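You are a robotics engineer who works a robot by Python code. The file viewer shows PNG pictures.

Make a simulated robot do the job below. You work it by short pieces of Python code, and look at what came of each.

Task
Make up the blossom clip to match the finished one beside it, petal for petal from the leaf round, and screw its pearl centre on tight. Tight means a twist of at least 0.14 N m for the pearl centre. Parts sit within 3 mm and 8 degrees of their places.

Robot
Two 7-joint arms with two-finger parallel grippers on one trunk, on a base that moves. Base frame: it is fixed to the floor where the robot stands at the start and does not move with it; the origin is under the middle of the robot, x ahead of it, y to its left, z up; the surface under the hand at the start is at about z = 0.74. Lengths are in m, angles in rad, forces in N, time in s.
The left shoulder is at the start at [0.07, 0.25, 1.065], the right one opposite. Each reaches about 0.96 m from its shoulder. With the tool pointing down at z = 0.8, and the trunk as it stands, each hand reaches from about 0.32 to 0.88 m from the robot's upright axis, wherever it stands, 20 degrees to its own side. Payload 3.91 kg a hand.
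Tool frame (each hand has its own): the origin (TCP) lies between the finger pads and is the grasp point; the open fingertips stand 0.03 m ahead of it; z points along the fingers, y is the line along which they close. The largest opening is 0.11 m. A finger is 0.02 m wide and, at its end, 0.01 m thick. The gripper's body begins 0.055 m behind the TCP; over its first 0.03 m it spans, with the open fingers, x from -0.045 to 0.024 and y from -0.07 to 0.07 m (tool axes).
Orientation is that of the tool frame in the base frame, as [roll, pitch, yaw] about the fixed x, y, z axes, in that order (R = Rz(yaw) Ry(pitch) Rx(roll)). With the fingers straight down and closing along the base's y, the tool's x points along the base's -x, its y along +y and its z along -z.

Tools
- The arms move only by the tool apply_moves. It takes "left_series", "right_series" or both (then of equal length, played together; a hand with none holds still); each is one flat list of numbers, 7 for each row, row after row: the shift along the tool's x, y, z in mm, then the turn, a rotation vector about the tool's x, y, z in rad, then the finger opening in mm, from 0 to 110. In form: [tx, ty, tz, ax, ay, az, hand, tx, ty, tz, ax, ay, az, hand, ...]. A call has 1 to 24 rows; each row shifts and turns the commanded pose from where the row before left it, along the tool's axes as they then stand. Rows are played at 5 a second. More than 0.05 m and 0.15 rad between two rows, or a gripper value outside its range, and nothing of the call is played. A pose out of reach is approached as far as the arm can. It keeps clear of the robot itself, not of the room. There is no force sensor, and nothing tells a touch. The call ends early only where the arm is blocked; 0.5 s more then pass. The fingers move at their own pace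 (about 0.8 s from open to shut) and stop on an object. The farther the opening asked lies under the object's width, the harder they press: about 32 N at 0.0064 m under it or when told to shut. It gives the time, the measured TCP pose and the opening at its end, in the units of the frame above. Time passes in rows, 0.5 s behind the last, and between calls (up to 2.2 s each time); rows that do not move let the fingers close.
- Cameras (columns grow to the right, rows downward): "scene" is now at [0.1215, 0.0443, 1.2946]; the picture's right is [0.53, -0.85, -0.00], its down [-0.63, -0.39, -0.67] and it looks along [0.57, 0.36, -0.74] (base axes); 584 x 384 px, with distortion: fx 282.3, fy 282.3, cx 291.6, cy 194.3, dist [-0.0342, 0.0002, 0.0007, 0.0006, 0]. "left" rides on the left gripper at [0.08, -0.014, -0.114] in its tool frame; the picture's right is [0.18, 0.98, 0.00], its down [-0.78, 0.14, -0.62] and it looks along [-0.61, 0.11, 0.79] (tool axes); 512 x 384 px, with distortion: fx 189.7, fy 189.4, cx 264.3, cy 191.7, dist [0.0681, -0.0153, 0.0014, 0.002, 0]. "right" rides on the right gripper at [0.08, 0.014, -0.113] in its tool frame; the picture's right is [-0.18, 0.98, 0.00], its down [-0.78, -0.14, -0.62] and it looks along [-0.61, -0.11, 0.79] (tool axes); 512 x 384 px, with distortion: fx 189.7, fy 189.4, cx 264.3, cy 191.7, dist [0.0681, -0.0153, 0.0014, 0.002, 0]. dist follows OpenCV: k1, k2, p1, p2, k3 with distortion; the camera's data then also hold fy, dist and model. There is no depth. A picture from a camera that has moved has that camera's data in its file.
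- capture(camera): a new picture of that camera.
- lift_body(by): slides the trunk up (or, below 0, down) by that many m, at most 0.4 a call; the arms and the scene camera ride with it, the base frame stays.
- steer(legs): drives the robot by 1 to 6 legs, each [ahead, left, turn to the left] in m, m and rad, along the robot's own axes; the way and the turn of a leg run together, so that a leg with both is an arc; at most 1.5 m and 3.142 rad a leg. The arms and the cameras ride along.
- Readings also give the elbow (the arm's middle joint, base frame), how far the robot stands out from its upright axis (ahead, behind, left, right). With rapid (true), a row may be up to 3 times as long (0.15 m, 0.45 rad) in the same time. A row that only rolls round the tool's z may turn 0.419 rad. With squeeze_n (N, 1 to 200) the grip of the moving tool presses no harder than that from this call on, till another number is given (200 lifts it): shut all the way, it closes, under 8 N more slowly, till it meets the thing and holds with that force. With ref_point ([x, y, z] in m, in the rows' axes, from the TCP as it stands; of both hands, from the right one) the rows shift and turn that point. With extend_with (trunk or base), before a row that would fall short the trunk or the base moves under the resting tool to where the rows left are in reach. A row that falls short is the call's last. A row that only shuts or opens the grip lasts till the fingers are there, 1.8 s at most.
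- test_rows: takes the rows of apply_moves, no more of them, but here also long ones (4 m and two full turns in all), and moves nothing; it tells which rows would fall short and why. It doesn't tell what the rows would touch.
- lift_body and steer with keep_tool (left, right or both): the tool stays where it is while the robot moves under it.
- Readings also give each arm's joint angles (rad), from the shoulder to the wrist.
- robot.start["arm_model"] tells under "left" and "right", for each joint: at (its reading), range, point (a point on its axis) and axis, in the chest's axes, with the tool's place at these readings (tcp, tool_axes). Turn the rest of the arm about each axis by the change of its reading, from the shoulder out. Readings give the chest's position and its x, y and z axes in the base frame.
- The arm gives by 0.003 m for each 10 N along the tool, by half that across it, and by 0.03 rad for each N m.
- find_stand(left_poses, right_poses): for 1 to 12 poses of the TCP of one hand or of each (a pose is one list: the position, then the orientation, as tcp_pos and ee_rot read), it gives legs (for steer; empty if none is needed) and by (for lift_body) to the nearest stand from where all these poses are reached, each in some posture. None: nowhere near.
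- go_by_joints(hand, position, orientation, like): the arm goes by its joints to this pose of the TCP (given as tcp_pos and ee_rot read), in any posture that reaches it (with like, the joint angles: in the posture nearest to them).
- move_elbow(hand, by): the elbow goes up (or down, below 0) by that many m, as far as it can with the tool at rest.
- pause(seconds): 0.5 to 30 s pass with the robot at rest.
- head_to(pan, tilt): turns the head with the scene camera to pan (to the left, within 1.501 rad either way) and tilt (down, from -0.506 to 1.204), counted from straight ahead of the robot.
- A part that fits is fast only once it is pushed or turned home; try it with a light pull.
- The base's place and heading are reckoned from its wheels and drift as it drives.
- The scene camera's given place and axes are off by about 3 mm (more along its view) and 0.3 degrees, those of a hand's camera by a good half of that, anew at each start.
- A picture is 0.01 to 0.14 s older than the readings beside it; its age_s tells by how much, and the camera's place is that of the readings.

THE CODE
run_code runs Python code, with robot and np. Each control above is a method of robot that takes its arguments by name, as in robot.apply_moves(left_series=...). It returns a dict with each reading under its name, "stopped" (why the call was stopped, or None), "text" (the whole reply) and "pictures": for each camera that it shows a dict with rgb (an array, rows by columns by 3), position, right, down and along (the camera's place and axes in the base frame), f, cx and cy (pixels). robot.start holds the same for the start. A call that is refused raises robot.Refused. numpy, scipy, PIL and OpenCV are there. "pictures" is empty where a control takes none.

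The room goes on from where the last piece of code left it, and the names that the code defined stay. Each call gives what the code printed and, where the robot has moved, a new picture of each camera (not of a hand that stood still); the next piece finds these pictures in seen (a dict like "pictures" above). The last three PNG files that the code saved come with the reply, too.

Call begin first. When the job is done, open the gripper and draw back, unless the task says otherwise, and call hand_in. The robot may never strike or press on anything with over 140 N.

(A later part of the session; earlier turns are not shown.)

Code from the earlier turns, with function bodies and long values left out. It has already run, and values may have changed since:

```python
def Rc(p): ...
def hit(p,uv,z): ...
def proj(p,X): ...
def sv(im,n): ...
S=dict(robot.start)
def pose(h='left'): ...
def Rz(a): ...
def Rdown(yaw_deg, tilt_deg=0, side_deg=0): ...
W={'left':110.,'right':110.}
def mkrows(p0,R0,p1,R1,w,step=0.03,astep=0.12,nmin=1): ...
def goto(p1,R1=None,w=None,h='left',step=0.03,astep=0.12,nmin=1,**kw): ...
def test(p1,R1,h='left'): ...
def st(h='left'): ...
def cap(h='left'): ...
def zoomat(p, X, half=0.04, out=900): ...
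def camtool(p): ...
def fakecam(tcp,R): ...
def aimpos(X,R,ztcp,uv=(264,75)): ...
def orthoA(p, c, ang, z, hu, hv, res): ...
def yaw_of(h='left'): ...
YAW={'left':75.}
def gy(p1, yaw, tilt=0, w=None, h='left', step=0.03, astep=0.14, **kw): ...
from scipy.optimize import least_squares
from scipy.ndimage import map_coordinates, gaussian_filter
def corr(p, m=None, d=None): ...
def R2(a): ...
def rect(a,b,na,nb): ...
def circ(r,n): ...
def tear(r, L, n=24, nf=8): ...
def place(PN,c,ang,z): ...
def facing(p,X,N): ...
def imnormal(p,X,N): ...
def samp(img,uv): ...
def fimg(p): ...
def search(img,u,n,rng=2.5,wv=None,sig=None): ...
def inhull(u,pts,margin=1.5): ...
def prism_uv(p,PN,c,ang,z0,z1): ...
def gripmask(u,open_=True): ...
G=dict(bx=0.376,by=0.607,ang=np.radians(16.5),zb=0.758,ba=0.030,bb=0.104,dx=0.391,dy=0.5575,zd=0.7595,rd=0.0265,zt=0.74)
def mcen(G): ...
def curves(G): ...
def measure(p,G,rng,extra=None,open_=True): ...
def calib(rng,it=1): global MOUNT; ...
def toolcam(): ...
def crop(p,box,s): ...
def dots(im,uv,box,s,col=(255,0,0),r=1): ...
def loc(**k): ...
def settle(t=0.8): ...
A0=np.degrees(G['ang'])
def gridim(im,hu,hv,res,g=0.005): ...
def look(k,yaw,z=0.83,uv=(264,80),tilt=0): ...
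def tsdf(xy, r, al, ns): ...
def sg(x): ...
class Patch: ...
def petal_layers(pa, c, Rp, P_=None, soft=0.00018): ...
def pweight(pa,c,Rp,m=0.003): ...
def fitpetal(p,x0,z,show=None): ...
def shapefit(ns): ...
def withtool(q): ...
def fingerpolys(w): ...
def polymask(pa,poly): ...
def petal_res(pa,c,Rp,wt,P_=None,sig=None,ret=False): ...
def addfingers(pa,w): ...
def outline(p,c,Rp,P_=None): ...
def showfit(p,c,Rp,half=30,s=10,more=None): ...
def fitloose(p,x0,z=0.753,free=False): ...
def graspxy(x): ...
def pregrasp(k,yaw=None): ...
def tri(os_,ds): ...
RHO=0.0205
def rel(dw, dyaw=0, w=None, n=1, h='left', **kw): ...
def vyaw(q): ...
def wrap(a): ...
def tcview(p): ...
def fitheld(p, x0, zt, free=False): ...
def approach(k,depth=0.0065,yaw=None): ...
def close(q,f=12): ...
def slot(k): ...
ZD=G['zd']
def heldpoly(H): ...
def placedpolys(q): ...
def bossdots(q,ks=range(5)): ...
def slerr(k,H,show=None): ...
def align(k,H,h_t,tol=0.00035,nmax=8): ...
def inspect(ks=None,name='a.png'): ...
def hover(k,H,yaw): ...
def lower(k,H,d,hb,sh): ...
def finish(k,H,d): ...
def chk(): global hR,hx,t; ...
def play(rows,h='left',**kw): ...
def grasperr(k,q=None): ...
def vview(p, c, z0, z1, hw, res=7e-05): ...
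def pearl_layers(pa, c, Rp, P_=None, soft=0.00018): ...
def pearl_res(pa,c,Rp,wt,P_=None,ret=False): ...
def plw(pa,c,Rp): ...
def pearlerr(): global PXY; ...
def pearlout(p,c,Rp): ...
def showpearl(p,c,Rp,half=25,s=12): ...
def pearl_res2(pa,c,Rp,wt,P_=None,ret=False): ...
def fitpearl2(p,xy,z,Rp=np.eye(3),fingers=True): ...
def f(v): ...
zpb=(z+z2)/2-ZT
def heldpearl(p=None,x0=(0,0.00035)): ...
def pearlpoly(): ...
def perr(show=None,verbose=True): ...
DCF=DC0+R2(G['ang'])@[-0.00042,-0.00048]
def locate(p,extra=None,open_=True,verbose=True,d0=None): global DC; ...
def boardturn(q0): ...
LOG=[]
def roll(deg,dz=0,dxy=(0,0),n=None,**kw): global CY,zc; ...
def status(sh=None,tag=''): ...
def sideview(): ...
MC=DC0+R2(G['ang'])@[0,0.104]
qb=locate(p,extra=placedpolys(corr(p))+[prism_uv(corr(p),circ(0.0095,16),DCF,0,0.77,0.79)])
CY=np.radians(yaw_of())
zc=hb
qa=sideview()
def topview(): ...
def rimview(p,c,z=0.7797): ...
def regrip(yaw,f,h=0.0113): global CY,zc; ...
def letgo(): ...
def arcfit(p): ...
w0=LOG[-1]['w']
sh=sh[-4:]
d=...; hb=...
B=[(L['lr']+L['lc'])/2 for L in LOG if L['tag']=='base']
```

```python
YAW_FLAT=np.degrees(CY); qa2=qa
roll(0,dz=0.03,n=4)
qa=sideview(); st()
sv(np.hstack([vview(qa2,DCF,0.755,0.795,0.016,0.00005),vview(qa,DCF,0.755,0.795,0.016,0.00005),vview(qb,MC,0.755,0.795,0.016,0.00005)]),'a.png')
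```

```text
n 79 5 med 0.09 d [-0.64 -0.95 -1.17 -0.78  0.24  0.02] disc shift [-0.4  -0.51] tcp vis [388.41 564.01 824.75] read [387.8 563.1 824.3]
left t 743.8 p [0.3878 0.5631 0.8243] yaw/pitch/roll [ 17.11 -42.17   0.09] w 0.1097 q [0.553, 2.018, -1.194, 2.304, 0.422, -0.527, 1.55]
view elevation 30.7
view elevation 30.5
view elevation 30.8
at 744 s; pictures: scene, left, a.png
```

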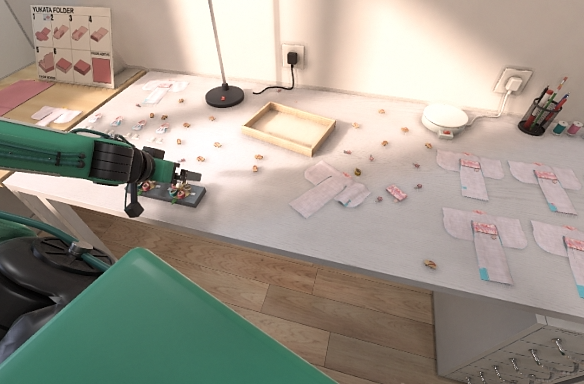

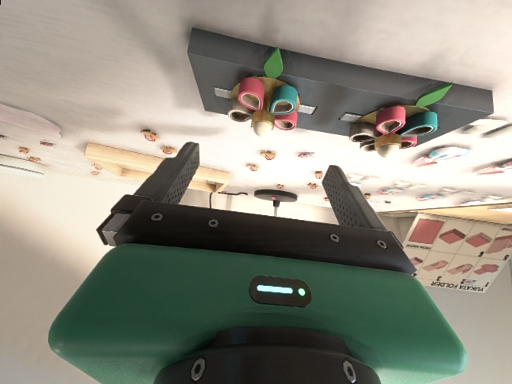

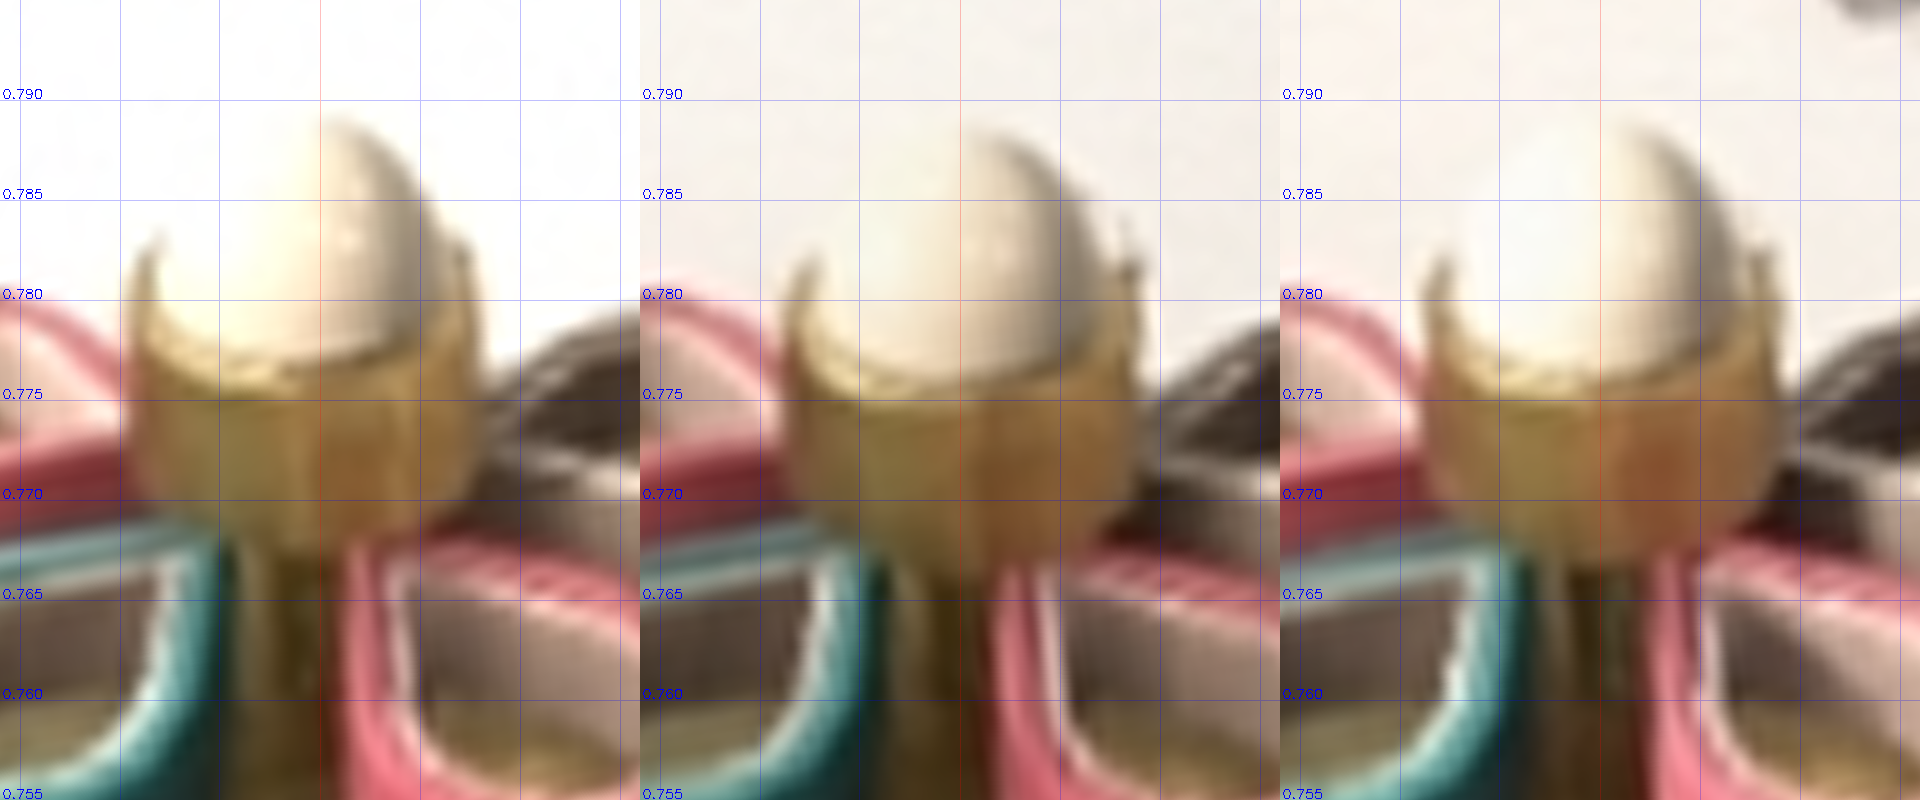

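```python
def regrip2(yaw,f,h=0.0104,nb=8,tag='base'):
    global CY,zc,BASE
    p0,_=pose(); gy([p0[0],p0[1],0.85],YAW['left'],15 if abs(pose()[1][2,2])<0.99 else 0)
    y0=yaw+3*nb+6
    gy([*DCF,0.845],y0,0,w=27,squeeze_n=200); gy([*DCF,0.825],y0,0); settle(0.8)
    CY=np.radians(yaw_of()); zc=S['left_tcp_pos'][2]-zpb-ZD
    q,d,hb,v=status(None,'open'); zc=hb
    roll(3,dz=0.017-hb,dxy=d,n=3); settle(0.6); q,d,hb,v=status(None,'open'); assert np.linalg.norm(d)<0.0025
    roll(3,dz=h-hb,dxy=d*0.6,n=2); settle(0.6); q,d,hb,v=status(None,'open')
    B=[];Hh=[]
    for i in range(nb):
        roll(3,dz=(h-hb)*0.3,dxy=d*0.3); settle(0.5); q,d,hb,v=status(None,tag); B.append((LOG[-1]['lr']+LOG[-1]['lc'])/2); Hh.append(hb-zc)
    BASE=np.mean(B); zc+=np.mean(Hh); print('baseline',BASE,np.std(B))
    W['left']=0; roll(0,n=2,squeeze_n=f); settle(0.9); return status(None,'grip%d'%f)
q,d,hb,v=regrip2(YAW_FLAT+45,12); w0=LOG[-1]['w']
def tq(): return ((LOG[-1]['lr']+LOG[-1]['lc'])/2-BASE)/0.03
T=[]; sh=[]
for i in range(20):
    roll(3,dz=np.clip(hb-0.0003-zc,-0.0001,0.0001),dxy=d*0.1); settle(0.5); q,d,hb,v=status(sh,'s6'); T.append(tq()); print('     torque ~ %.3f'%T[-1])
    if abs(np.degrees(v[2]))>1.0 or np.mean(T[-2:])>0.12 or abs(LOG[-1]['w']-w0)>0.0004 or hb<0.0088: break
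sv(np.hstack(sh[-4:]),'a.png')
```

```text
open cmd yaw 77.3 lag mrad read 0.0 cam 2.3 vis 2.1 | h 30.90 read 31.79 cmd 31.79 | off [-0.6 -0.9] | board [-1.8  2.1] 0.07 med 0.15 w 0.0271 q7 1.456
open cmd yaw 74.3 lag mrad read 1.4 cam -0.7 vis -0.6 | h 18.05 read 18.49 cmd 17.00 | off [ 0.3 -0. ] | board [-0.9  2.5] 0.01 med 0.11 w 0.0271 q7 1.429
open cmd yaw 71.3 lag mrad read 6.7 cam 6.4 vis 6.3 | h 10.54 read 11.69 cmd 9.35 | off [-0.7  0.3] | board [-1.3  2.8] 0.1 med 0.15 w 0.0271 q7 1.403
base cmd yaw 68.3 lag mrad read 8.1 cam 7.0 vis 6.9 | h 10.11 read 9.19 cmd 9.31 | off [-0.4  0.7] | board [-0.3  2.6] 0.18 med 0.14 w 0.0271 q7 1.356
base cmd yaw 65.3 lag mrad read 8.4 cam 5.7 vis 5.4 | h 10.84 read 10.49 cmd 9.39 | off [0.3 0.4] | board [-1.5  3. ] 0.22 med 0.14 w 0.0271 q7 1.311
base cmd yaw 62.3 lag mrad read 5.8 cam 6.3 vis 6.2 | h 10.31 read 9.99 cmd 9.26 | off [-0.   1.3] | board [-1.1  1.9] -0.08 med 0.15 w 0.0271 q7 1.255
base cmd yaw 59.3 lag mrad read 7.2 cam 6.2 vis 6.3 | h 10.15 read 10.19 cmd 9.29 | off [-0.6  0.6] | board [-0.8 -0. ] -0.1 med 0.10 w 0.0271 q7 1.208
base cmd yaw 56.3 lag mrad read -1.5 cam -1.5 vis -1.4 | h 10.85 read 10.69 cmd 9.36 | off [ 0.  -0.1] | board [-1.8 -0.2] -0.12 med 0.15 w 0.0271 q7 1.159
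base cmd yaw 53.3 lag mrad read 0.9 cam 2.0 vis 2.0 | h 10.96 read 9.69 cmd 9.23 | off [0.1 0. ] | board [-0.7  0.4] -0.04 med 0.11 w 0.0271 q7 1.108
base cmd yaw 50.3 lag mrad read 3.2 cam 5.0 vis 4.8 | h 10.17 read 9.39 cmd 9.06 | off [ 0.9 -0.7] | board [-1.1  0. ] 0.04 med 0.14 w 0.0271 q7 1.063
base cmd yaw 47.3 lag mrad read 3.6 cam 3.3 vis 3.4 | h 10.80 read 9.99 cmd 9.13 | off [-0.1 -1. ] | board [-0.3  0.3] -0.06 med 0.06 w 0.0271 q7 1.025
baseline 0.0043524104699953214 0.0029492917515920028
grip12 cmd yaw 47.3 lag mrad read 4.6 cam 6.0 vis 6.0 | h 11.00 read 10.39 cmd 10.40 | off [-0.1 -0.3] | board [-0.7 -0.4] -0.01 med 0.08 w 0.0164 q7 1.025
s6 cmd yaw 44.3 lag mrad read -0.0 cam 1.7 vis 1.8 | h 10.85 read 10.39 cmd 10.50 | off [-0.  -0.7] | board [-0.2 -0.3] -0.0 med 0.08 w 0.0164 q7 0.974
     torque ~ -0.118
s6 cmd yaw 41.3 lag mrad read 5.3 cam 3.8 vis 4.1 | h 11.02 read 10.29 cmd 10.55 | off [ 0.1 -0.9] | board [ 0.3 -0. ] -0.09 med 0.08 w 0.0164 q7 0.930
     torque ~ 0.007
s6 cmd yaw 38.3 lag mrad read 0.7 cam 1.3 vis 1.2 | h 11.17 read 10.29 cmd 10.65 | off [-0.1 -0.6] | board [-1.6 -0.8] 0.01 med 0.08 w 0.0164 q7 0.883
     torque ~ -0.112
s6 cmd yaw 35.3 lag mrad read 0.0 cam 1.6 vis 1.7 | h 11.21 read 10.39 cmd 10.75 | off [-0.4 -0.3] | board [-0.7 -0.5] -0.05 med 0.06 w 0.0164 q7 0.834
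     torque ~ -0.118
s6 cmd yaw 32.3 lag mrad read 3.4 cam 0.5 vis 0.8 | h 11.13 read 11.49 cmd 10.85 | off [-0.6 -0.3] | board [-0.5 -0.6] -0.08 med 0.09 w 0.0164 q7 0.789
     torque ~ -0.080
s6 cmd yaw 29.3 lag mrad read -1.2 cam 0.1 vis 0.0 | h 10.97 read 11.39 cmd 10.83 | off [-0.7 -0.4] | board [-0.3 -1.6] 0.06 med 0.07 w 0.0164 q7 0.730
     torque ~ -0.165
s6 cmd yaw 26.3 lag mrad read 2.1 cam -0.3 vis 0.3 | h 11.07 read 11.39 cmd 10.73 | off [-0.  -0.5] | board [ 0.2 -0.2] -0.11 med 0.11 w 0.0164 q7 0.682
     torque ~ -0.114
s6 cmd yaw 23.3 lag mrad read 5.5 cam 6.4 vis 6.1 | h 10.95 read 11.39 cmd 10.77 | off [-0.2 -0.7] | board [-0.7  1. ] 0.04 med 0.09 w 0.0164 q7 0.639
     torque ~ 0.053
s6 cmd yaw 20.3 lag mrad read -0.2 cam 1.8 vis 2.1 | h 11.05 read 10.49 cmd 10.67 | off [-0.1 -0.2] | board [-0.8  0.1] -0.09 med 0.10 w 0.0164 q7 0.590
     torque ~ -0.118
s6 cmd yaw 17.3 lag mrad read 3.2 cam 1.2 vis 2.0 | h 11.23 read 10.49 cmd 10.75 | off [-0.2 -0. ] | board [-0.3 -0.6] -0.17 med 0.11 w 0.0164 q7 0.545
     torque ~ -0.071
s6 cmd yaw 14.3 lag mrad read 2.6 cam 3.4 vis 3.7 | h 11.12 read 10.49 cmd 10.85 | off [-0.4 -0.1] | board [ 0.2 -0.7] -0.06 med 0.09 w 0.0164 q7 0.499
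     torque ~ -0.047
s6 cmd yaw 11.3 lag mrad read 5.9 cam 5.9 vis 5.8 | h 10.99 read 10.29 cmd 10.82 | off [-0.2  0.1] | board [-0.9  0.6] -0.01 med 0.09 w 0.0164 q7 0.456
     torque ~ 0.052
s6 cmd yaw 8.3 lag mrad read 4.3 cam 6.0 vis 5.9 | h 11.16 read 10.29 cmd 10.72 | off [-0.3  0. ] | board [-1.5 -0.3] 0.0 med 0.07 w 0.0164 q7 0.398
     torque ~ 0.027
s6 cmd yaw 5.3 lag mrad read -2.4 cam -0.8 vis -0.6 | h 10.91 read 10.29 cmd 10.82 | off [-0.3  0.3] | board [-0.3 -0. ] -0.05 med 0.09 w 0.0164 q7 0.346
     torque ~ -0.197
s6 cmd yaw 2.3 lag mrad read 6.0 cam 7.4 vis 7.9 | h 11.01 read 10.29 cmd 10.72 | off [-0.5  0.2] | board [ 0.4 -0.2] -0.13 med 0.13 w 0.0164 q7 0.307
     torque ~ 0.078
s6 cmd yaw -0.7 lag mrad read 2.2 cam 1.7 vis 2.0 | h 11.09 read 10.29 cmd 10.71 | off [-0.6  0.1] | board [-0.5  0.2] -0.13 med 0.11 w 0.0164 q7 0.253
     torque ~ -0.081
s6 cmd yaw -3.7 lag mrad read 6.5 cam 7.4 vis 7.4 | h 11.00 read 10.29 cmd 10.79 | off [-0.2  0.4] | board [-0.3 -0.3] -0.01 med 0.06 w 0.0164 q7 0.202
     torque ~ 0.087
s6 cmd yaw -6.7 lag mrad read 6.9 cam 7.5 vis 7.4 | h 10.98 read 10.29 cmd 10.70 | off [-0.2  0.3] | board [-1. -0.] -0.02 med 0.08 w 0.0164 q7 0.152
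     torque ~ 0.094
s6 cmd yaw -9.7 lag mrad read 1.3 cam 1.9 vis 1.8 | h 11.06 read 10.19 cmd 10.68 | off [-0.2  0.1] | board [-0.8  0.8] -0.02 med 0.07 w 0.0164 q7 0.098
     torque ~ -0.093
s6 cmd yaw -12.7 lag mrad read 5.6 cam 5.3 vis 5.6 | h 11.03 read 10.19 cmd 10.76 | off [-0.1  0.2] | board [0.5 0.7] -0.09 med 0.08 w 0.0164 q7 0.042
     torque ~ 0.037
at 786 s; pictures: scene, left, a.png
```

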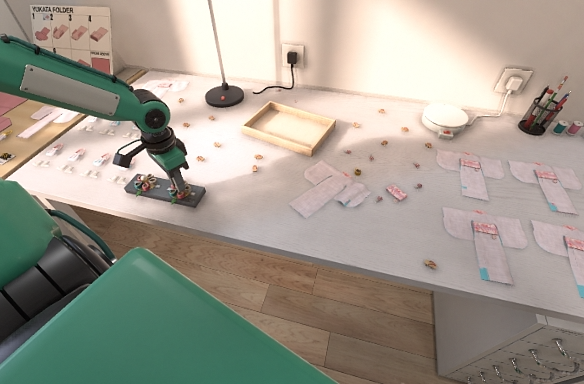

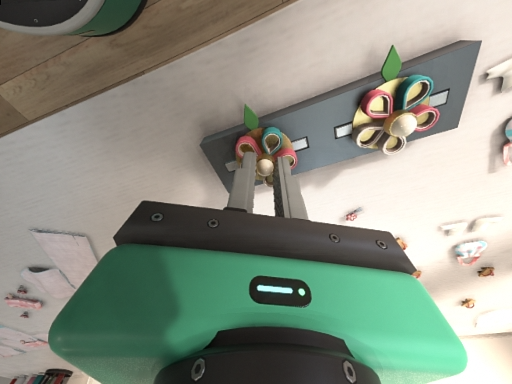

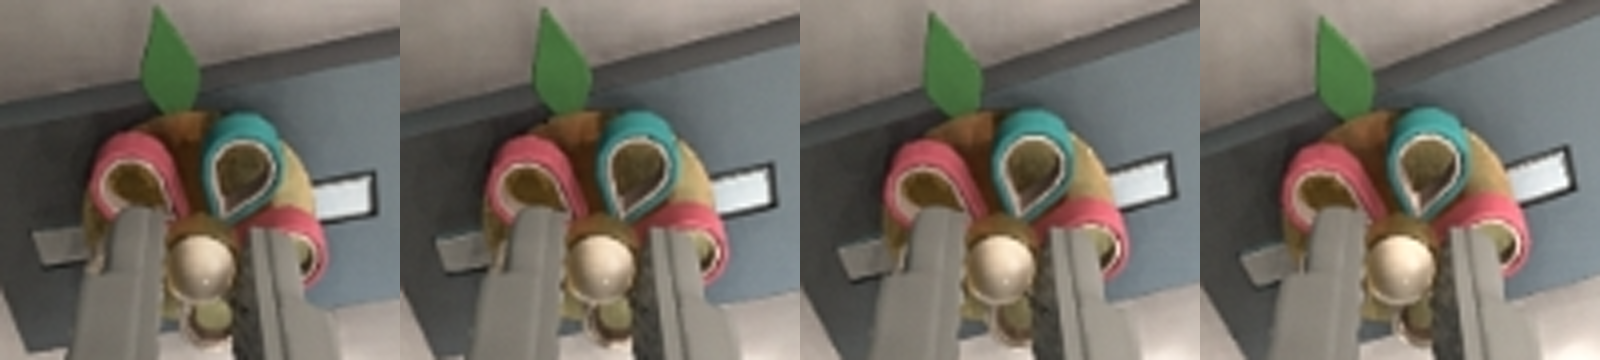

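```python
sh=[]
for i in range(30):
    roll(4,dz=np.clip(hb-0.0003-zc,-0.0001,0.0001),dxy=d*0.1); settle(0.5); q,d,hb,v=status(sh,'s6'); T.append(tq())
    if abs(np.degrees(v[2]))>1.0 or np.mean(T[-3:])>0.2 or abs(LOG[-1]['w']-w0)>0.0003 or hb<0.0088: break
print(np.round(T,2))
sv(np.hstack(sh[-4:]),'a.png')
```

```text
s6 cmd yaw -16.7 lag mrad read 1.4 cam 0.2 vis 0.6 | h 10.97 read 10.19 cmd 10.73 | off [ 0.2 -0.4] | board [ 0.3 -1. ] -0.09 med 0.11 w 0.0164 q7 -0.026
s6 cmd yaw -20.7 lag mrad read 2.2 cam 4.3 vis 4.2 | h 11.12 read 10.49 cmd 10.67 | off [-0.1  0.2] | board [-0.3  0.1] -0.0 med 0.06 w 0.0164 q7 -0.087
s6 cmd yaw -24.7 lag mrad read 1.1 cam 3.4 vis 3.6 | h 10.98 read 10.49 cmd 10.77 | off [-0.4  0.1] | board [-1.1 -0. ] -0.06 med 0.09 w 0.0164 q7 -0.164
s6 cmd yaw -28.7 lag mrad read 2.9 cam 5.0 vis 5.1 | h 11.09 read 10.89 cmd 10.68 | off [-0.4 -0.6] | board [-0.3  0. ] -0.04 med 0.09 w 0.0164 q7 -0.229
s6 cmd yaw -32.7 lag mrad read 6.7 cam 6.5 vis 6.5 | h 11.09 read 10.79 cmd 10.78 | off [-0.5 -0.6] | board [-0.3 -0.2] -0.01 med 0.11 w 0.0164 q7 -0.293
s6 cmd yaw -36.7 lag mrad read 6.5 cam 6.7 vis 7.4 | h 10.99 read 10.79 cmd 10.79 | off [-0.2  0.1] | board [-0.7 -0.3] -0.15 med 0.10 w 0.0164 q7 -0.356
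s6 cmd yaw -40.7 lag mrad read 5.3 cam 4.8 vis 5.2 | h 10.86 read 10.79 cmd 10.69 | off [-0.6  0.2] | board [-1.1 -0.4] -0.1 med 0.09 w 0.0164 q7 -0.424
s6 cmd yaw -44.7 lag mrad read 5.1 cam 4.1 vis 5.0 | h 10.86 read 10.79 cmd 10.59 | off [-0.4  0.1] | board [ 0.2 -0.2] -0.23 med 0.18 w 0.0164 q7 -0.496
s6 cmd yaw -48.7 lag mrad read 5.9 cam 6.4 vis 7.1 | h 10.89 read 10.79 cmd 10.56 | off [-0.3 -0. ] | board [-1.   0.3] -0.24 med 0.17 w 0.0164 q7 -0.560
s6 cmd yaw -52.7 lag mrad read 2.7 cam 4.7 vis 4.6 | h 10.65 read 11.49 cmd 10.59 | off [-0.3 -0.2] | board [0.7 0.7] 0.18 med 0.21 w 0.0163 q7 -0.635
s6 cmd yaw -56.7 lag mrad read 5.6 cam 6.4 vis 6.6 | h 11.29 read 11.49 cmd 10.49 | off [ 0.1 -0.6] | board [-0.2 -0.4] 0.04 med 0.19 w 0.0165 q7 -0.700
s6 cmd yaw -60.7 lag mrad read 8.4 cam 7.8 vis 8.0 | h 10.72 read 11.49 cmd 10.59 | off [-0.4 -0.1] | board [-0.9 -1. ] -0.03 med 0.14 w 0.0166 q7 -0.764
s6 cmd yaw -64.7 lag mrad read 4.2 cam 2.5 vis 3.0 | h 10.30 read 11.59 cmd 10.49 | off [-0.6  0.6] | board [-1.  -0.3] -0.15 med 0.11 w 0.0171 q7 -0.836
[-0.12  0.01 -0.11 -0.12 -0.08 -0.16 -0.11  0.05 -0.12 -0.07 -0.05  0.05
  0.03 -0.2   0.08 -0.08  0.09  0.09 -0.09  0.04 -0.12 -0.04 -0.07 -0.01
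  0.07  0.07  0.02  0.01  0.06 -0.02  0.05  0.12 -0.03]
at 800 s; pictures: scene, left, a.png
```

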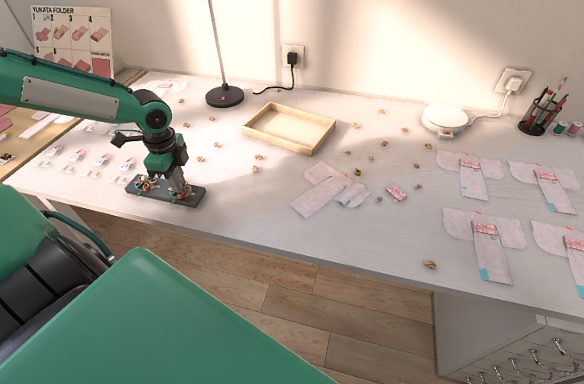

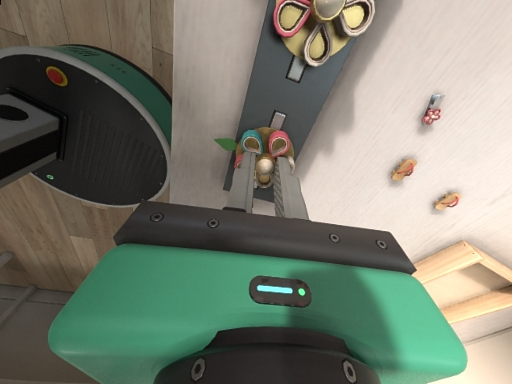

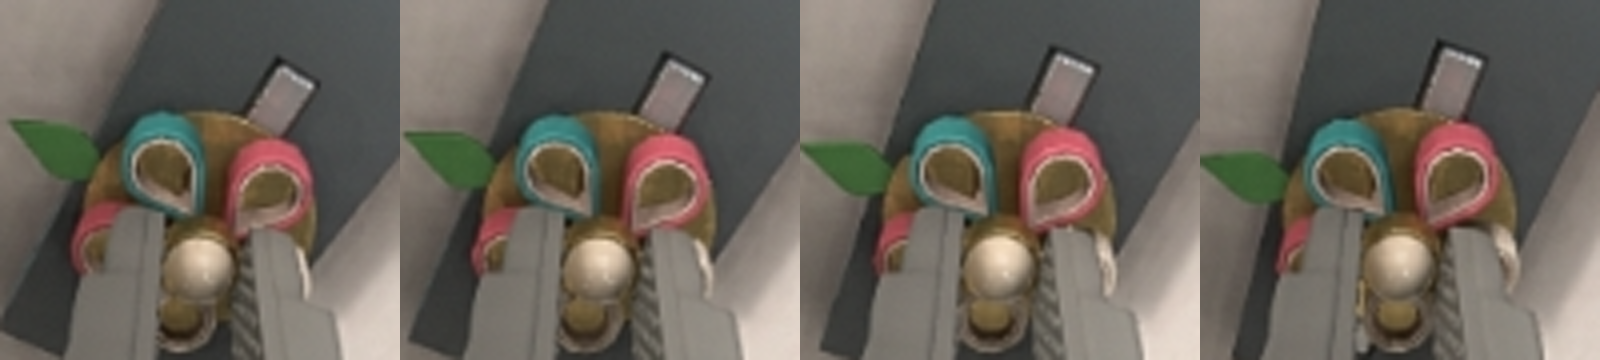

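```python
W['left']=25; roll(0,n=3); settle(0.7); assert S['left_width']>0.022
roll(-8); settle(0.6); q,d,hb,v=status(None,'open')
roll(0,dz=(0.011-hb),dxy=d*0.5,n=1); settle(0.6); q,d,hb,v=status(None,'open'); zc=hb
W['left']=0; roll(0,n=2,squeeze_n=12); settle(0.9); q,d,hb,v=status(None,'push'); h0=hb; z0=zc
for i in range(8):
    roll(0,dz=-0.001,n=1); settle(0.7); q,d,hb,v=status(None,'push'); s_=arcfit(q['raw'])
    print('    give %.2f mm -> %.1f N; hand sank %.2f mm; pearl px %.2f'%((hb-zc)*1e3,(hb-zc)/0.0003,(h0-hb)*1e3,s_[1]))
    if h0-hb>0.0011: break
roll(0,dz=hb-zc-0.0005,n=2); settle(0.7); q,d,hb,v=status(None,'push')
```

```text
open cmd yaw -56.7 lag mrad read -0.4 cam 2.4 vis 2.7 | h 10.60 read 8.99 cmd 10.49 | off [0.1 0.4] | board [ 0.4 -0.5] 0.0 med 0.18 w 0.0254 q7 -0.709
open cmd yaw -56.7 lag mrad read -0.4 cam 2.2 vis 2.6 | h 10.48 read 8.99 cmd 10.89 | off [0.  0.4] | board [ 0.3 -0.3] -0.1 med 0.14 w 0.0254 q7 -0.709
push cmd yaw -56.7 lag mrad read 5.6 cam 3.8 vis 4.1 | h 11.47 read 9.69 cmd 10.48 | off [0.3 0.3] | board [-0.1 -1.3] 0.03 med 0.21 w 0.0166 q7 -0.703
push cmd yaw -56.7 lag mrad read 7.6 cam 6.7 vis 6.9 | h 11.68 read 9.39 cmd 9.48 | off [ 0.3 -0.4] | board [-0.9 -0.5] 0.02 med 0.17 w 0.0166 q7 -0.705
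    give 2.20 mm -> 7.3 N; hand sank -0.21 mm; pearl px -1.91
push cmd yaw -56.7 lag mrad read 3.6 cam 4.3 vis 4.5 | h 11.50 read 9.29 cmd 8.48 | off [ 0.  -0.3] | board [-0.8 -0.4] 0.03 med 0.18 w 0.0166 q7 -0.709
    give 3.03 mm -> 10.1 N; hand sank -0.04 mm; pearl px -1.85
push cmd yaw -56.7 lag mrad read 7.6 cam 6.6 vis 6.9 | h 10.22 read 11.99 cmd 7.48 | off [-0.2  0. ] | board [-0.6  0.1] -0.16 med 0.15 w 0.0166 q7 -0.702
    give 2.75 mm -> 9.2 N; hand sank 1.24 mm; pearl px -1.49
push cmd yaw -56.7 lag mrad read 2.6 cam 1.7 vis 2.0 | h 10.30 read 12.09 cmd 9.72 | off [-0.1  0.1] | board [ 0.5 -0.2] -0.12 med 0.21 w 0.0166 q7 -0.705
at 811 s; pictures: scene, left
```

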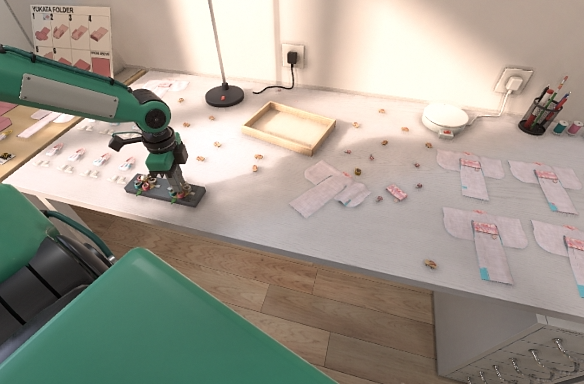

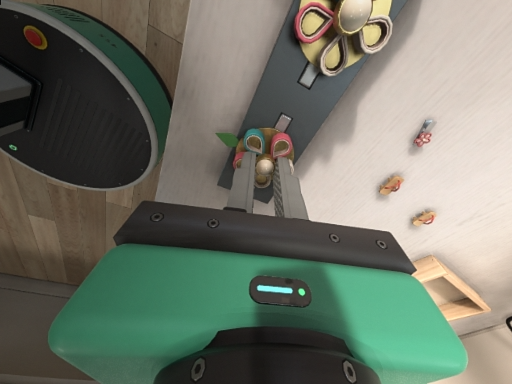

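```python
def shift(pA,pB,c,r):
    A=gaussian_filter(fimg(pA),(0.7,0.7,0)); B_=gaussian_filter(fimg(pB),(0.7,0.7,0))
    g=np.array([(x,y) for x in np.arange(-r,r+1) for y in np.arange(-r,r+1) if x*x+y*y<=r*r],float)+c
    a=samp(A,g); s=least_squares(lambda v:(samp(B_,g+v[:2])*v[2]+v[3]-a).ravel(),[0,0,1,0],x_scale=[1,1,.1,10],diff_step=None); return s.x[:2]
PU=[L for L in LOG if L['tag']=='push']
for L in PU:
    a=PU[0]['q']['raw']; b=L['q']['raw']
    print('cmd %.2f'%(L['zc']*1e3),'pearl',shift(a,b,np.array([264.5,166.]),9).round(2),'teal',shift(a,b,np.array([254.,140.]),9).round(2),'red',shift(a,b,np.array([281.,142.]),9).round(2),'model',shift(a,b,np.array([335.,50.]),22).round(2))
tc=toolcam()
for uv in ([254,140],[335,50]):
    X=hit(tc,[uv],0.033); print(uv,'px per mm of hand sinking',(proj(tc,X-[0,0,0.001])-proj(tc,X)).round(2))
```

```text
cmd 10.48 pearl [0. 0.] teal [0. 0.] red [0. 0.] model [0. 0.]
cmd 9.48 pearl [ 0.04 -0.01] teal [-0.02 -0.02] red [ 0.02 -0.03] model [-0.01 -0.17]
cmd 8.48 pearl [0.   0.13] teal [ 0.05 -0.01] red [0.17 0.12] model [-0.35 -0.62]
cmd 7.48 pearl [0.04 0.55] teal [0.07 0.41] red [0.2  0.53] model [ 0.11 -0.09]
cmd 9.72 pearl [-0.04  0.62] teal [-0.04  0.43] red [0.13 0.47] model [-0.22 -0.35]
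[254, 140] px per mm of hand sinking [[-0.05  0.49]]
[335, 50] px per mm of hand sinking [[0.47 0.07]]
at 811 s; pictures: none, as the robot has not moved
```

```python
W['left']=26; roll(0,n=3); settle(0.7); assert S['left_width']>0.023
roll(-90-27); settle(0.6); q,d,hb,v=status(None,'open')
roll(3,dz=(0.0104-hb),dxy=d*0.6); settle(0.6); q,d,hb,v=status(None,'open')
B=[];Hh=[]
for i in range(8):
    c_=0.3 if i<4 else 0
    roll(3,dz=(0.0104-hb)*c_,dxy=d*c_); settle(0.5); q,d,hb,v=status(None,'base2'); B.append((LOG[-1]['lr']+LOG[-1]['lc'])/2); Hh.append(hb-zc)
BASE=np.mean(B); zc+=np.mean(Hh); print('baseline',BASE,np.std(B))
W['left']=0; roll(0,n=2,squeeze_n=22); settle(0.9); q,d,hb,v=status(None,'grip22'); w0=LOG[-1]['w']
T=[]; sh=[]
for i in range(20):
    roll(3,dz=np.clip(hb-0.0004-zc,-0.0001,0.0001) if i<4 else 0); settle(0.5); q,d,hb,v=status(sh,'s7'); T.append(tq())
    if abs(np.degrees(v[2]))>1.0 or np.mean(T[-2:])>0.35 or LOG[-1]['w']-w0>0.0005 or hb<0.0088: break
print(np.round(T,2))
sv(np.hstack(sh[-4:]),'a.png')
```

```text
open cmd yaw 60.3 lag mrad read 3.7 cam 1.6 vis 2.0 | h 9.70 read 9.99 cmd 9.72 | off [-0.6  1.1] | board [-0.6  0.3] -0.22 med 0.15 w 0.0258 q7 1.237
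open cmd yaw 57.3 lag mrad read 5.1 cam 4.3 vis 4.2 | h 10.58 read 10.49 cmd 10.42 | off [-0.1  0.3] | board [-1.9  1.1] -0.1 med 0.14 w 0.0258 q7 1.201
base2 cmd yaw 54.3 lag mrad read 4.4 cam 6.4 vis 6.3 | h 10.27 read 9.69 cmd 10.37 | off [-0.2  0.5] | board [-0.8 -0.5] 0.02 med 0.10 w 0.0258 q7 1.145
base2 cmd yaw 51.3 lag mrad read 5.8 cam 5.1 vis 5.1 | h 10.78 read 9.59 cmd 10.41 | off [-0.2 -0.2] | board [-0.5 -0.3] -0.03 med 0.09 w 0.0258 q7 1.086
base2 cmd yaw 48.3 lag mrad read 5.1 cam 3.8 vis 3.9 | h 10.73 read 10.89 cmd 10.29 | off [ 0.3 -1.1] | board [-1.2 -0.1] -0.11 med 0.10 w 0.0258 q7 1.038
base2 cmd yaw 45.3 lag mrad read 6.5 cam 3.5 vis 3.8 | h 10.76 read 10.69 cmd 10.19 | off [ 0.2 -0.7] | board [-0.1  0.2] -0.12 med 0.09 w 0.0258 q7 0.991
base2 cmd yaw 42.3 lag mrad read 4.9 cam 3.3 vis 3.6 | h 11.07 read 10.79 cmd 10.19 | off [ 0.3 -0.3] | board [-1.2 -2. ] -0.12 med 0.12 w 0.0258 q7 0.946
base2 cmd yaw 39.3 lag mrad read 5.2 cam 5.5 vis 5.6 | h 10.94 read 10.99 cmd 10.19 | off [-0.1 -1.2] | board [-0.7 -0.2] -0.02 med 0.07 w 0.0258 q7 0.895
base2 cmd yaw 36.3 lag mrad read 4.6 cam 4.9 vis 5.0 | h 11.05 read 11.19 cmd 10.19 | off [-0.1 -0.8] | board [-1.1 -0.6] -0.05 med 0.08 w 0.0258 q7 0.848
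base2 cmd yaw 33.3 lag mrad read 3.9 cam 3.3 vis 3.7 | h 10.85 read 10.99 cmd 10.19 | off [ 0.1 -1. ] | board [ 0.3 -0.3] -0.12 med 0.12 w 0.0258 q7 0.808
baseline 0.0047598776257117 0.0006386633711082751
grip22 cmd yaw 33.3 lag mrad read 3.9 cam 5.4 vis 5.5 | h 11.04 read 10.39 cmd 10.75 | off [ 0.  -0.5] | board [ 0.4 -0. ] -0.01 med 0.08 w 0.0163 q7 0.810
s7 cmd yaw 30.3 lag mrad read 7.3 cam 7.9 vis 7.9 | h 10.97 read 10.39 cmd 10.65 | off [-0.1 -0.6] | board [-0.4 -0. ] 0.0 med 0.07 w 0.0163 q7 0.761
s7 cmd yaw 27.3 lag mrad read 8.7 cam 8.1 vis 8.5 | h 11.01 read 10.39 cmd 10.57 | off [ 0.1 -0.7] | board [ 0.2 -1.3] -0.09 med 0.09 w 0.0163 q7 0.714
s7 cmd yaw 24.3 lag mrad read 3.0 cam 3.3 vis 3.5 | h 11.06 read 10.39 cmd 10.61 | off [ 0.  -0.7] | board [-0.5  0.9] -0.09 med 0.09 w 0.0163 q7 0.658
s7 cmd yaw 21.3 lag mrad read 5.4 cam 6.9 vis 7.2 | h 10.92 read 10.39 cmd 10.66 | off [ 0.1 -0.6] | board [-0.1 -0.9] -0.04 med 0.10 w 0.0163 q7 0.616
s7 cmd yaw 18.3 lag mrad read 8.7 cam 7.8 vis 7.8 | h 11.04 read 10.39 cmd 10.66 | off [ 0.1 -0.6] | board [-0.9 -0.1] -0.02 med 0.09 w 0.0163 q7 0.564
s7 cmd yaw 15.3 lag mrad read 7.1 cam 6.0 vis 6.4 | h 10.90 read 10.39 cmd 10.66 | off [ 0.  -0.5] | board [-0.7 -0.4] -0.12 med 0.11 w 0.0163 q7 0.515
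s7 cmd yaw 12.3 lag mrad read 7.5 cam 10.2 vis 9.9 | h 10.98 read 10.49 cmd 10.66 | off [ 0.1 -0.3] | board [-1.8  0.5] 0.01 med 0.09 w 0.0163 q7 0.473
s7 cmd yaw 9.3 lag mrad read 4.8 cam 5.5 vis 5.5 | h 10.98 read 10.39 cmd 10.66 | off [ 0.  -0.3] | board [-1.4  0.9] -0.04 med 0.09 w 0.0163 q7 0.419
s7 cmd yaw 6.3 lag mrad read 6.2 cam 7.8 vis 8.3 | h 10.85 read 10.49 cmd 10.66 | off [-0.  -0.4] | board [-0.8  0.5] -0.16 med 0.10 w 0.0163 q7 0.372
s7 cmd yaw 3.3 lag mrad read 4.5 cam 5.2 vis 5.6 | h 11.13 read 10.49 cmd 10.66 | off [ 0.2 -0.7] | board [-0.9 -0.7] -0.09 med 0.11 w 0.0163 q7 0.316
s7 cmd yaw 0.3 lag mrad read 3.9 cam 6.1 vis 6.3 | h 10.95 read 10.49 cmd 10.66 | off [ 0.1 -0.8] | board [-1.2 -0.4] -0.09 med 0.11 w 0.0163 q7 0.260
s7 cmd yaw -2.7 lag mrad read 6.1 cam 4.0 vis 4.4 | h 10.82 read 10.39 cmd 10.66 | off [ 0.2 -0.7] | board [-1.3 -0.1] -0.17 med 0.14 w 0.0163 q7 0.209
s7 cmd yaw -5.7 lag mrad read 8.4 cam 9.3 vis 9.2 | h 10.86 read 10.39 cmd 10.66 | off [ 0.4 -0.7] | board [-1.3  0.3] -0.04 med 0.09 w 0.0166 q7 0.168
s7 cmd yaw -8.7 lag mrad read 6.8 cam 7.9 vis 8.0 | h 10.77 read 11.49 cmd 10.66 | off [ 0.6 -0.8] | board [-1.7 -0. ] -0.08 med 0.10 w 0.0170 q7 0.120
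[ 0.09  0.12 -0.05  0.05  0.12  0.06  0.14  0.01  0.07  0.    0.01  0.01
  0.14  0.09]
at 842 s; pictures: scene, left, a.png
```

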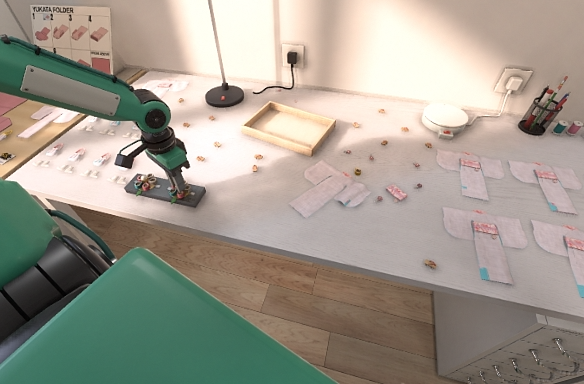

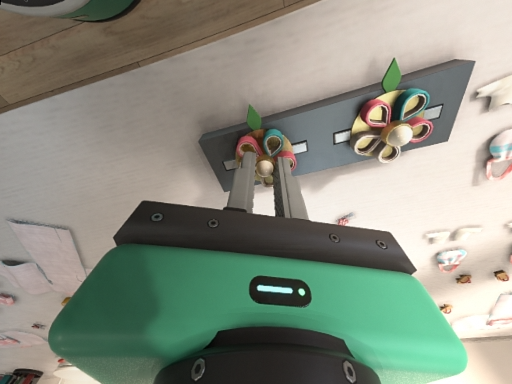

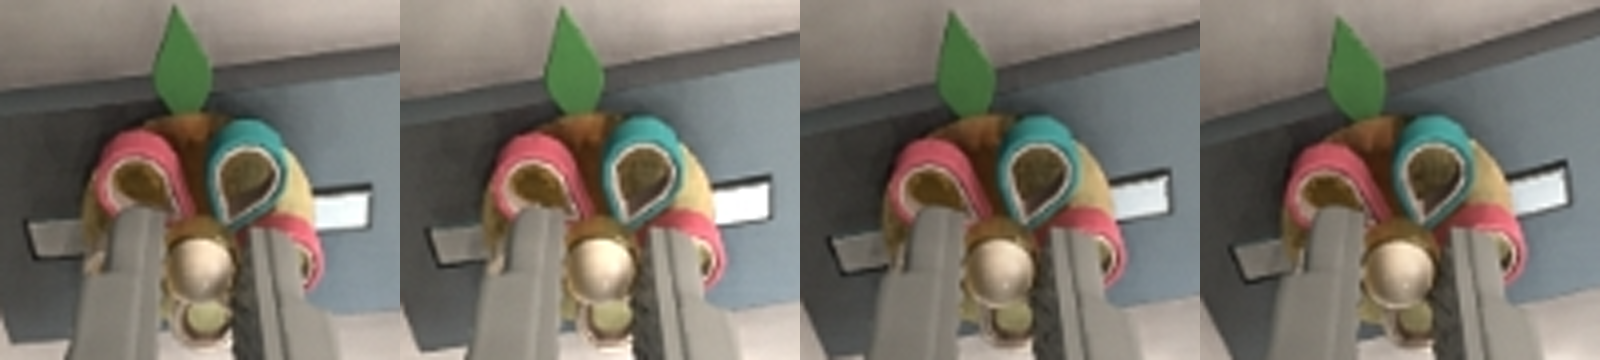

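```python
W['left']=25; roll(0,n=3); settle(0.7); assert S['left_width']>0.022
roll(-6); settle(0.6); q,d,hb,v=status(None,'open')
Hh=[]
for dz in (0.002,-0.001):
    roll(0,dz=dz+(0.011-hb)*(dz>0),dxy=d*0.5,n=1); settle(0.6); q,d,hb,v=status(None,'open'); Hh.append(hb-zc)
roll(0,dz=0.0112-hb,n=1); settle(0.6); q,d,hb,v=status(None,'open'); Hh.append(hb-zc); print(np.round(Hh,4)); zc+=np.mean(Hh)
W['left']=0; roll(0,n=2,squeeze_n=22); settle(0.9); q,d,hb,v=status(None,'push2'); h0=hb; p0_=q['raw']
for i in range(8):
    roll(0,dz=-0.001,n=1); settle(0.6); q,d,hb,v=status(None,'push2'); s_=shift(p0_,q['raw'],np.array([264.5,166.]),9)
    print('    give %.2f mm -> %.1f N; hand sank %.2f mm; pearl px'%((hb-zc)*1e3,(hb-zc)/0.0003,(h0-hb)*1e3),s_.round(2))
    if s_[1]>0.45 or h0-hb>0.0014 or hb-zc>0.0062: break
roll(0,dz=hb-zc-0.0004,n=3); settle(0.7); q,d,hb,v=status(None,'push2'); print(shift(p0_,q['raw'],np.array([264.5,166.]),9).round(2))
```

```text
open cmd yaw -2.7 lag mrad read 1.1 cam 1.9 vis 2.4 | h 10.97 read 11.49 cmd 10.66 | off [0.4 0.1] | board [-0.   0.2] -0.12 med 0.11 w 0.0246 q7 0.213
open cmd yaw -2.7 lag mrad read 1.1 cam 2.0 vis 2.1 | h 12.04 read 12.19 cmd 12.69 | off [-0.1 -0.5] | board [-1.   1.2] -0.13 med 0.10 w 0.0246 q7 0.209
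open cmd yaw -2.7 lag mrad read 1.1 cam 2.0 vis 2.4 | h 11.16 read 11.69 cmd 11.69 | off [-0.1 -0.4] | board [0.5 0.6] -0.09 med 0.08 w 0.0246 q7 0.211
open cmd yaw -2.7 lag mrad read 1.1 cam 2.0 vis 2.4 | h 11.19 read 11.69 cmd 11.73 | off [-0.1 -0.4] | board [0.5 0.6] -0.1 med 0.08 w 0.0246 q7 0.211
[-0.0007 -0.0005 -0.0005]
push2 cmd yaw -2.7 lag mrad read 2.1 cam 3.4 vis 3.8 | h 11.28 read 11.79 cmd 11.16 | off [-0.2 -0.6] | board [0.4 0.6] -0.1 med 0.07 w 0.0162 q7 0.206
push2 cmd yaw -2.7 lag mrad read 2.1 cam 4.6 vis 4.9 | h 11.14 read 11.69 cmd 10.16 | off [-0.3 -0.4] | board [-0.8 -0.1] -0.07 med 0.07 w 0.0162 q7 0.209
    give 0.99 mm -> 3.3 N; hand sank 0.13 mm; pearl px [0.03 0.01]
push2 cmd yaw -2.7 lag mrad read 2.1 cam 4.8 vis 5.0 | h 11.11 read 11.69 cmd 9.16 | off [-0.3 -0.3] | board [-0.8 -0.1] -0.06 med 0.08 w 0.0162 q7 0.209
    give 1.95 mm -> 6.5 N; hand sank 0.17 mm; pearl px [ 0.02 -0.04]
push2 cmd yaw -2.7 lag mrad read 2.1 cam 5.0 vis 5.2 | h 11.07 read 11.69 cmd 8.16 | off [-0.3 -0.2] | board [-0.8 -0.1] -0.07 med 0.09 w 0.0162 q7 0.209
    give 2.92 mm -> 9.7 N; hand sank 0.20 mm; pearl px [ 0.07 -0.03]
push2 cmd yaw -2.7 lag mrad read 2.1 cam 5.1 vis 5.3 | h 11.08 read 11.69 cmd 7.16 | off [-0.3 -0.2] | board [-0.8 -0.2] -0.06 med 0.08 w 0.0162 q7 0.209
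    give 3.92 mm -> 13.1 N; hand sank 0.20 mm; pearl px [ 0.06 -0.01]
push2 cmd yaw -2.7 lag mrad read 2.1 cam 5.0 vis 5.2 | h 11.05 read 11.59 cmd 6.16 | off [-0.3 -0.2] | board [-0.8 -0.1] -0.07 med 0.07 w 0.0162 q7 0.209
    give 4.90 mm -> 16.3 N; hand sank 0.22 mm; pearl px [ 0.   -0.02]
push2 cmd yaw -2.7 lag mrad read 2.1 cam 5.2 vis 5.4 | h 11.00 read 11.59 cmd 5.16 | off [-0.3 -0.1] | board [-0.8 -0.1] -0.06 med 0.08 w 0.0162 q7 0.209
    give 5.84 mm -> 19.5 N; hand sank 0.28 mm; pearl px [-0.01 -0.01]
push2 cmd yaw -2.7 lag mrad read 5.1 cam 6.1 vis 6.2 | h 9.91 read 10.09 cmd 4.16 | off [-0.4 -0. ] | board [-1.2  0.4] -0.08 med 0.08 w 0.0163 q7 0.211
    give 5.76 mm -> 19.2 N; hand sank 1.36 mm; pearl px [0.05 0.44]
push2 cmd yaw -2.7 lag mrad read 4.1 cam 5.4 vis 5.7 | h 8.96 read 9.29 cmd 3.16 | off [-0.2 -0.1] | board [-0.2 -0.8] -0.08 med 0.10 w 0.0161 q7 0.216
    give 5.80 mm -> 19.3 N; hand sank 2.32 mm; pearl px [0.05 1.17]
push2 cmd yaw -2.7 lag mrad read 4.1 cam 6.0 vis 6.2 | h 9.06 read 9.39 cmd 8.56 | off [-0.1  0.1] | board [-0.3 -0.8] -0.06 med 0.09 w 0.0160 q7 0.218
[0.05 1.18]
at 859 s; pictures: scene, left
```

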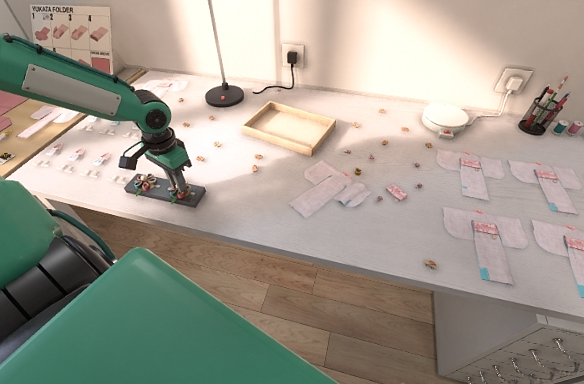

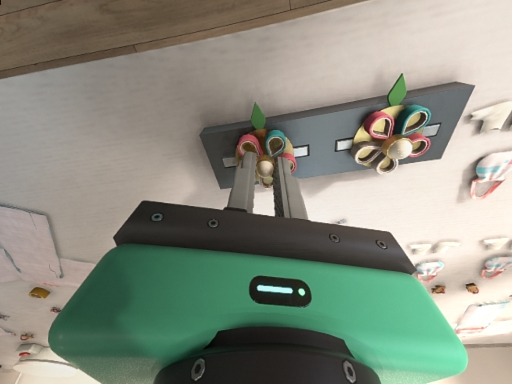

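```python
W['left']=27; roll(0,n=3); settle(0.7); assert S['left_width']>0.024
roll(0,dz=0.035,n=5)
qa=sideview()
sv(np.hstack([vview(qa,DCF,0.735,0.80,0.032,0.00008),vview(qb,MC,0.735,0.80,0.032,0.00008)]),'a.png')
p0,_=pose(); gy([p0[0],p0[1],0.86],17,15)
R=Rdown(17,0); mid=(DCF+MC)/2; pp=aimpos([*mid,0.77],R,0.83,(264,70)); gy(pp,17,0); settle(); p=cap(); qt=locate(p,extra=placedpolys(corr(p)))
sv(orthoA(qt,mid,A0,0.7716,0.05,0.095,0.00012),'b.png')
for nm,c0 in (('mine',DCF),('model',MC)):
    for k in range(5):
        a=G['ang']+k*2*np.pi/5; x0=np.r_[c0+RHO*np.array([np.cos(a),np.sin(a)]),a]
        x,e=fitloose(qt,x0,0.7716); print(nm,k,((x[:2]-x0[:2])@R2(a)*1000).round(1),np.degrees(x[2]-a).round(1))
```

```text
n 81 8 med 0.12 d [ 1.24 -0.35 -0.35 -0.88 -0.5   0.13] disc shift [-0.36 -0.51] tcp vis [387.4  562.6  824.82] read [387.2 562.  824.6]
view elevation 32.7
view elevation 33.1
n 91 11 med 0.11 d [ 0.96  0.43  0.06  0.2  -0.41  0.9 ] disc shift [-0.34 -0.41] tcp vis [428.39 638.17 829.79] read [428.  636.3 829.1]
mine 0 [-0.4 -0.1] 10.0
mine 1 [-0.5 -0.3] -1.1
mine 2 [-0.7 -0.2] 10.6
mine 3 [-0.8 -0. ] 9.7
mine 4 [-0.6  0.2] 19.5
model 0 [-0.  -0.1] 2.0
model 1 [-0.4 -0.1] -10.0
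model 2 [-0.1  0.1] -1.3
model 3 [0.  0.3] 1.1
model 4 [ 0.  -0.2] 2.0
at 869 s; pictures: scene, left, a.png, b.png
```

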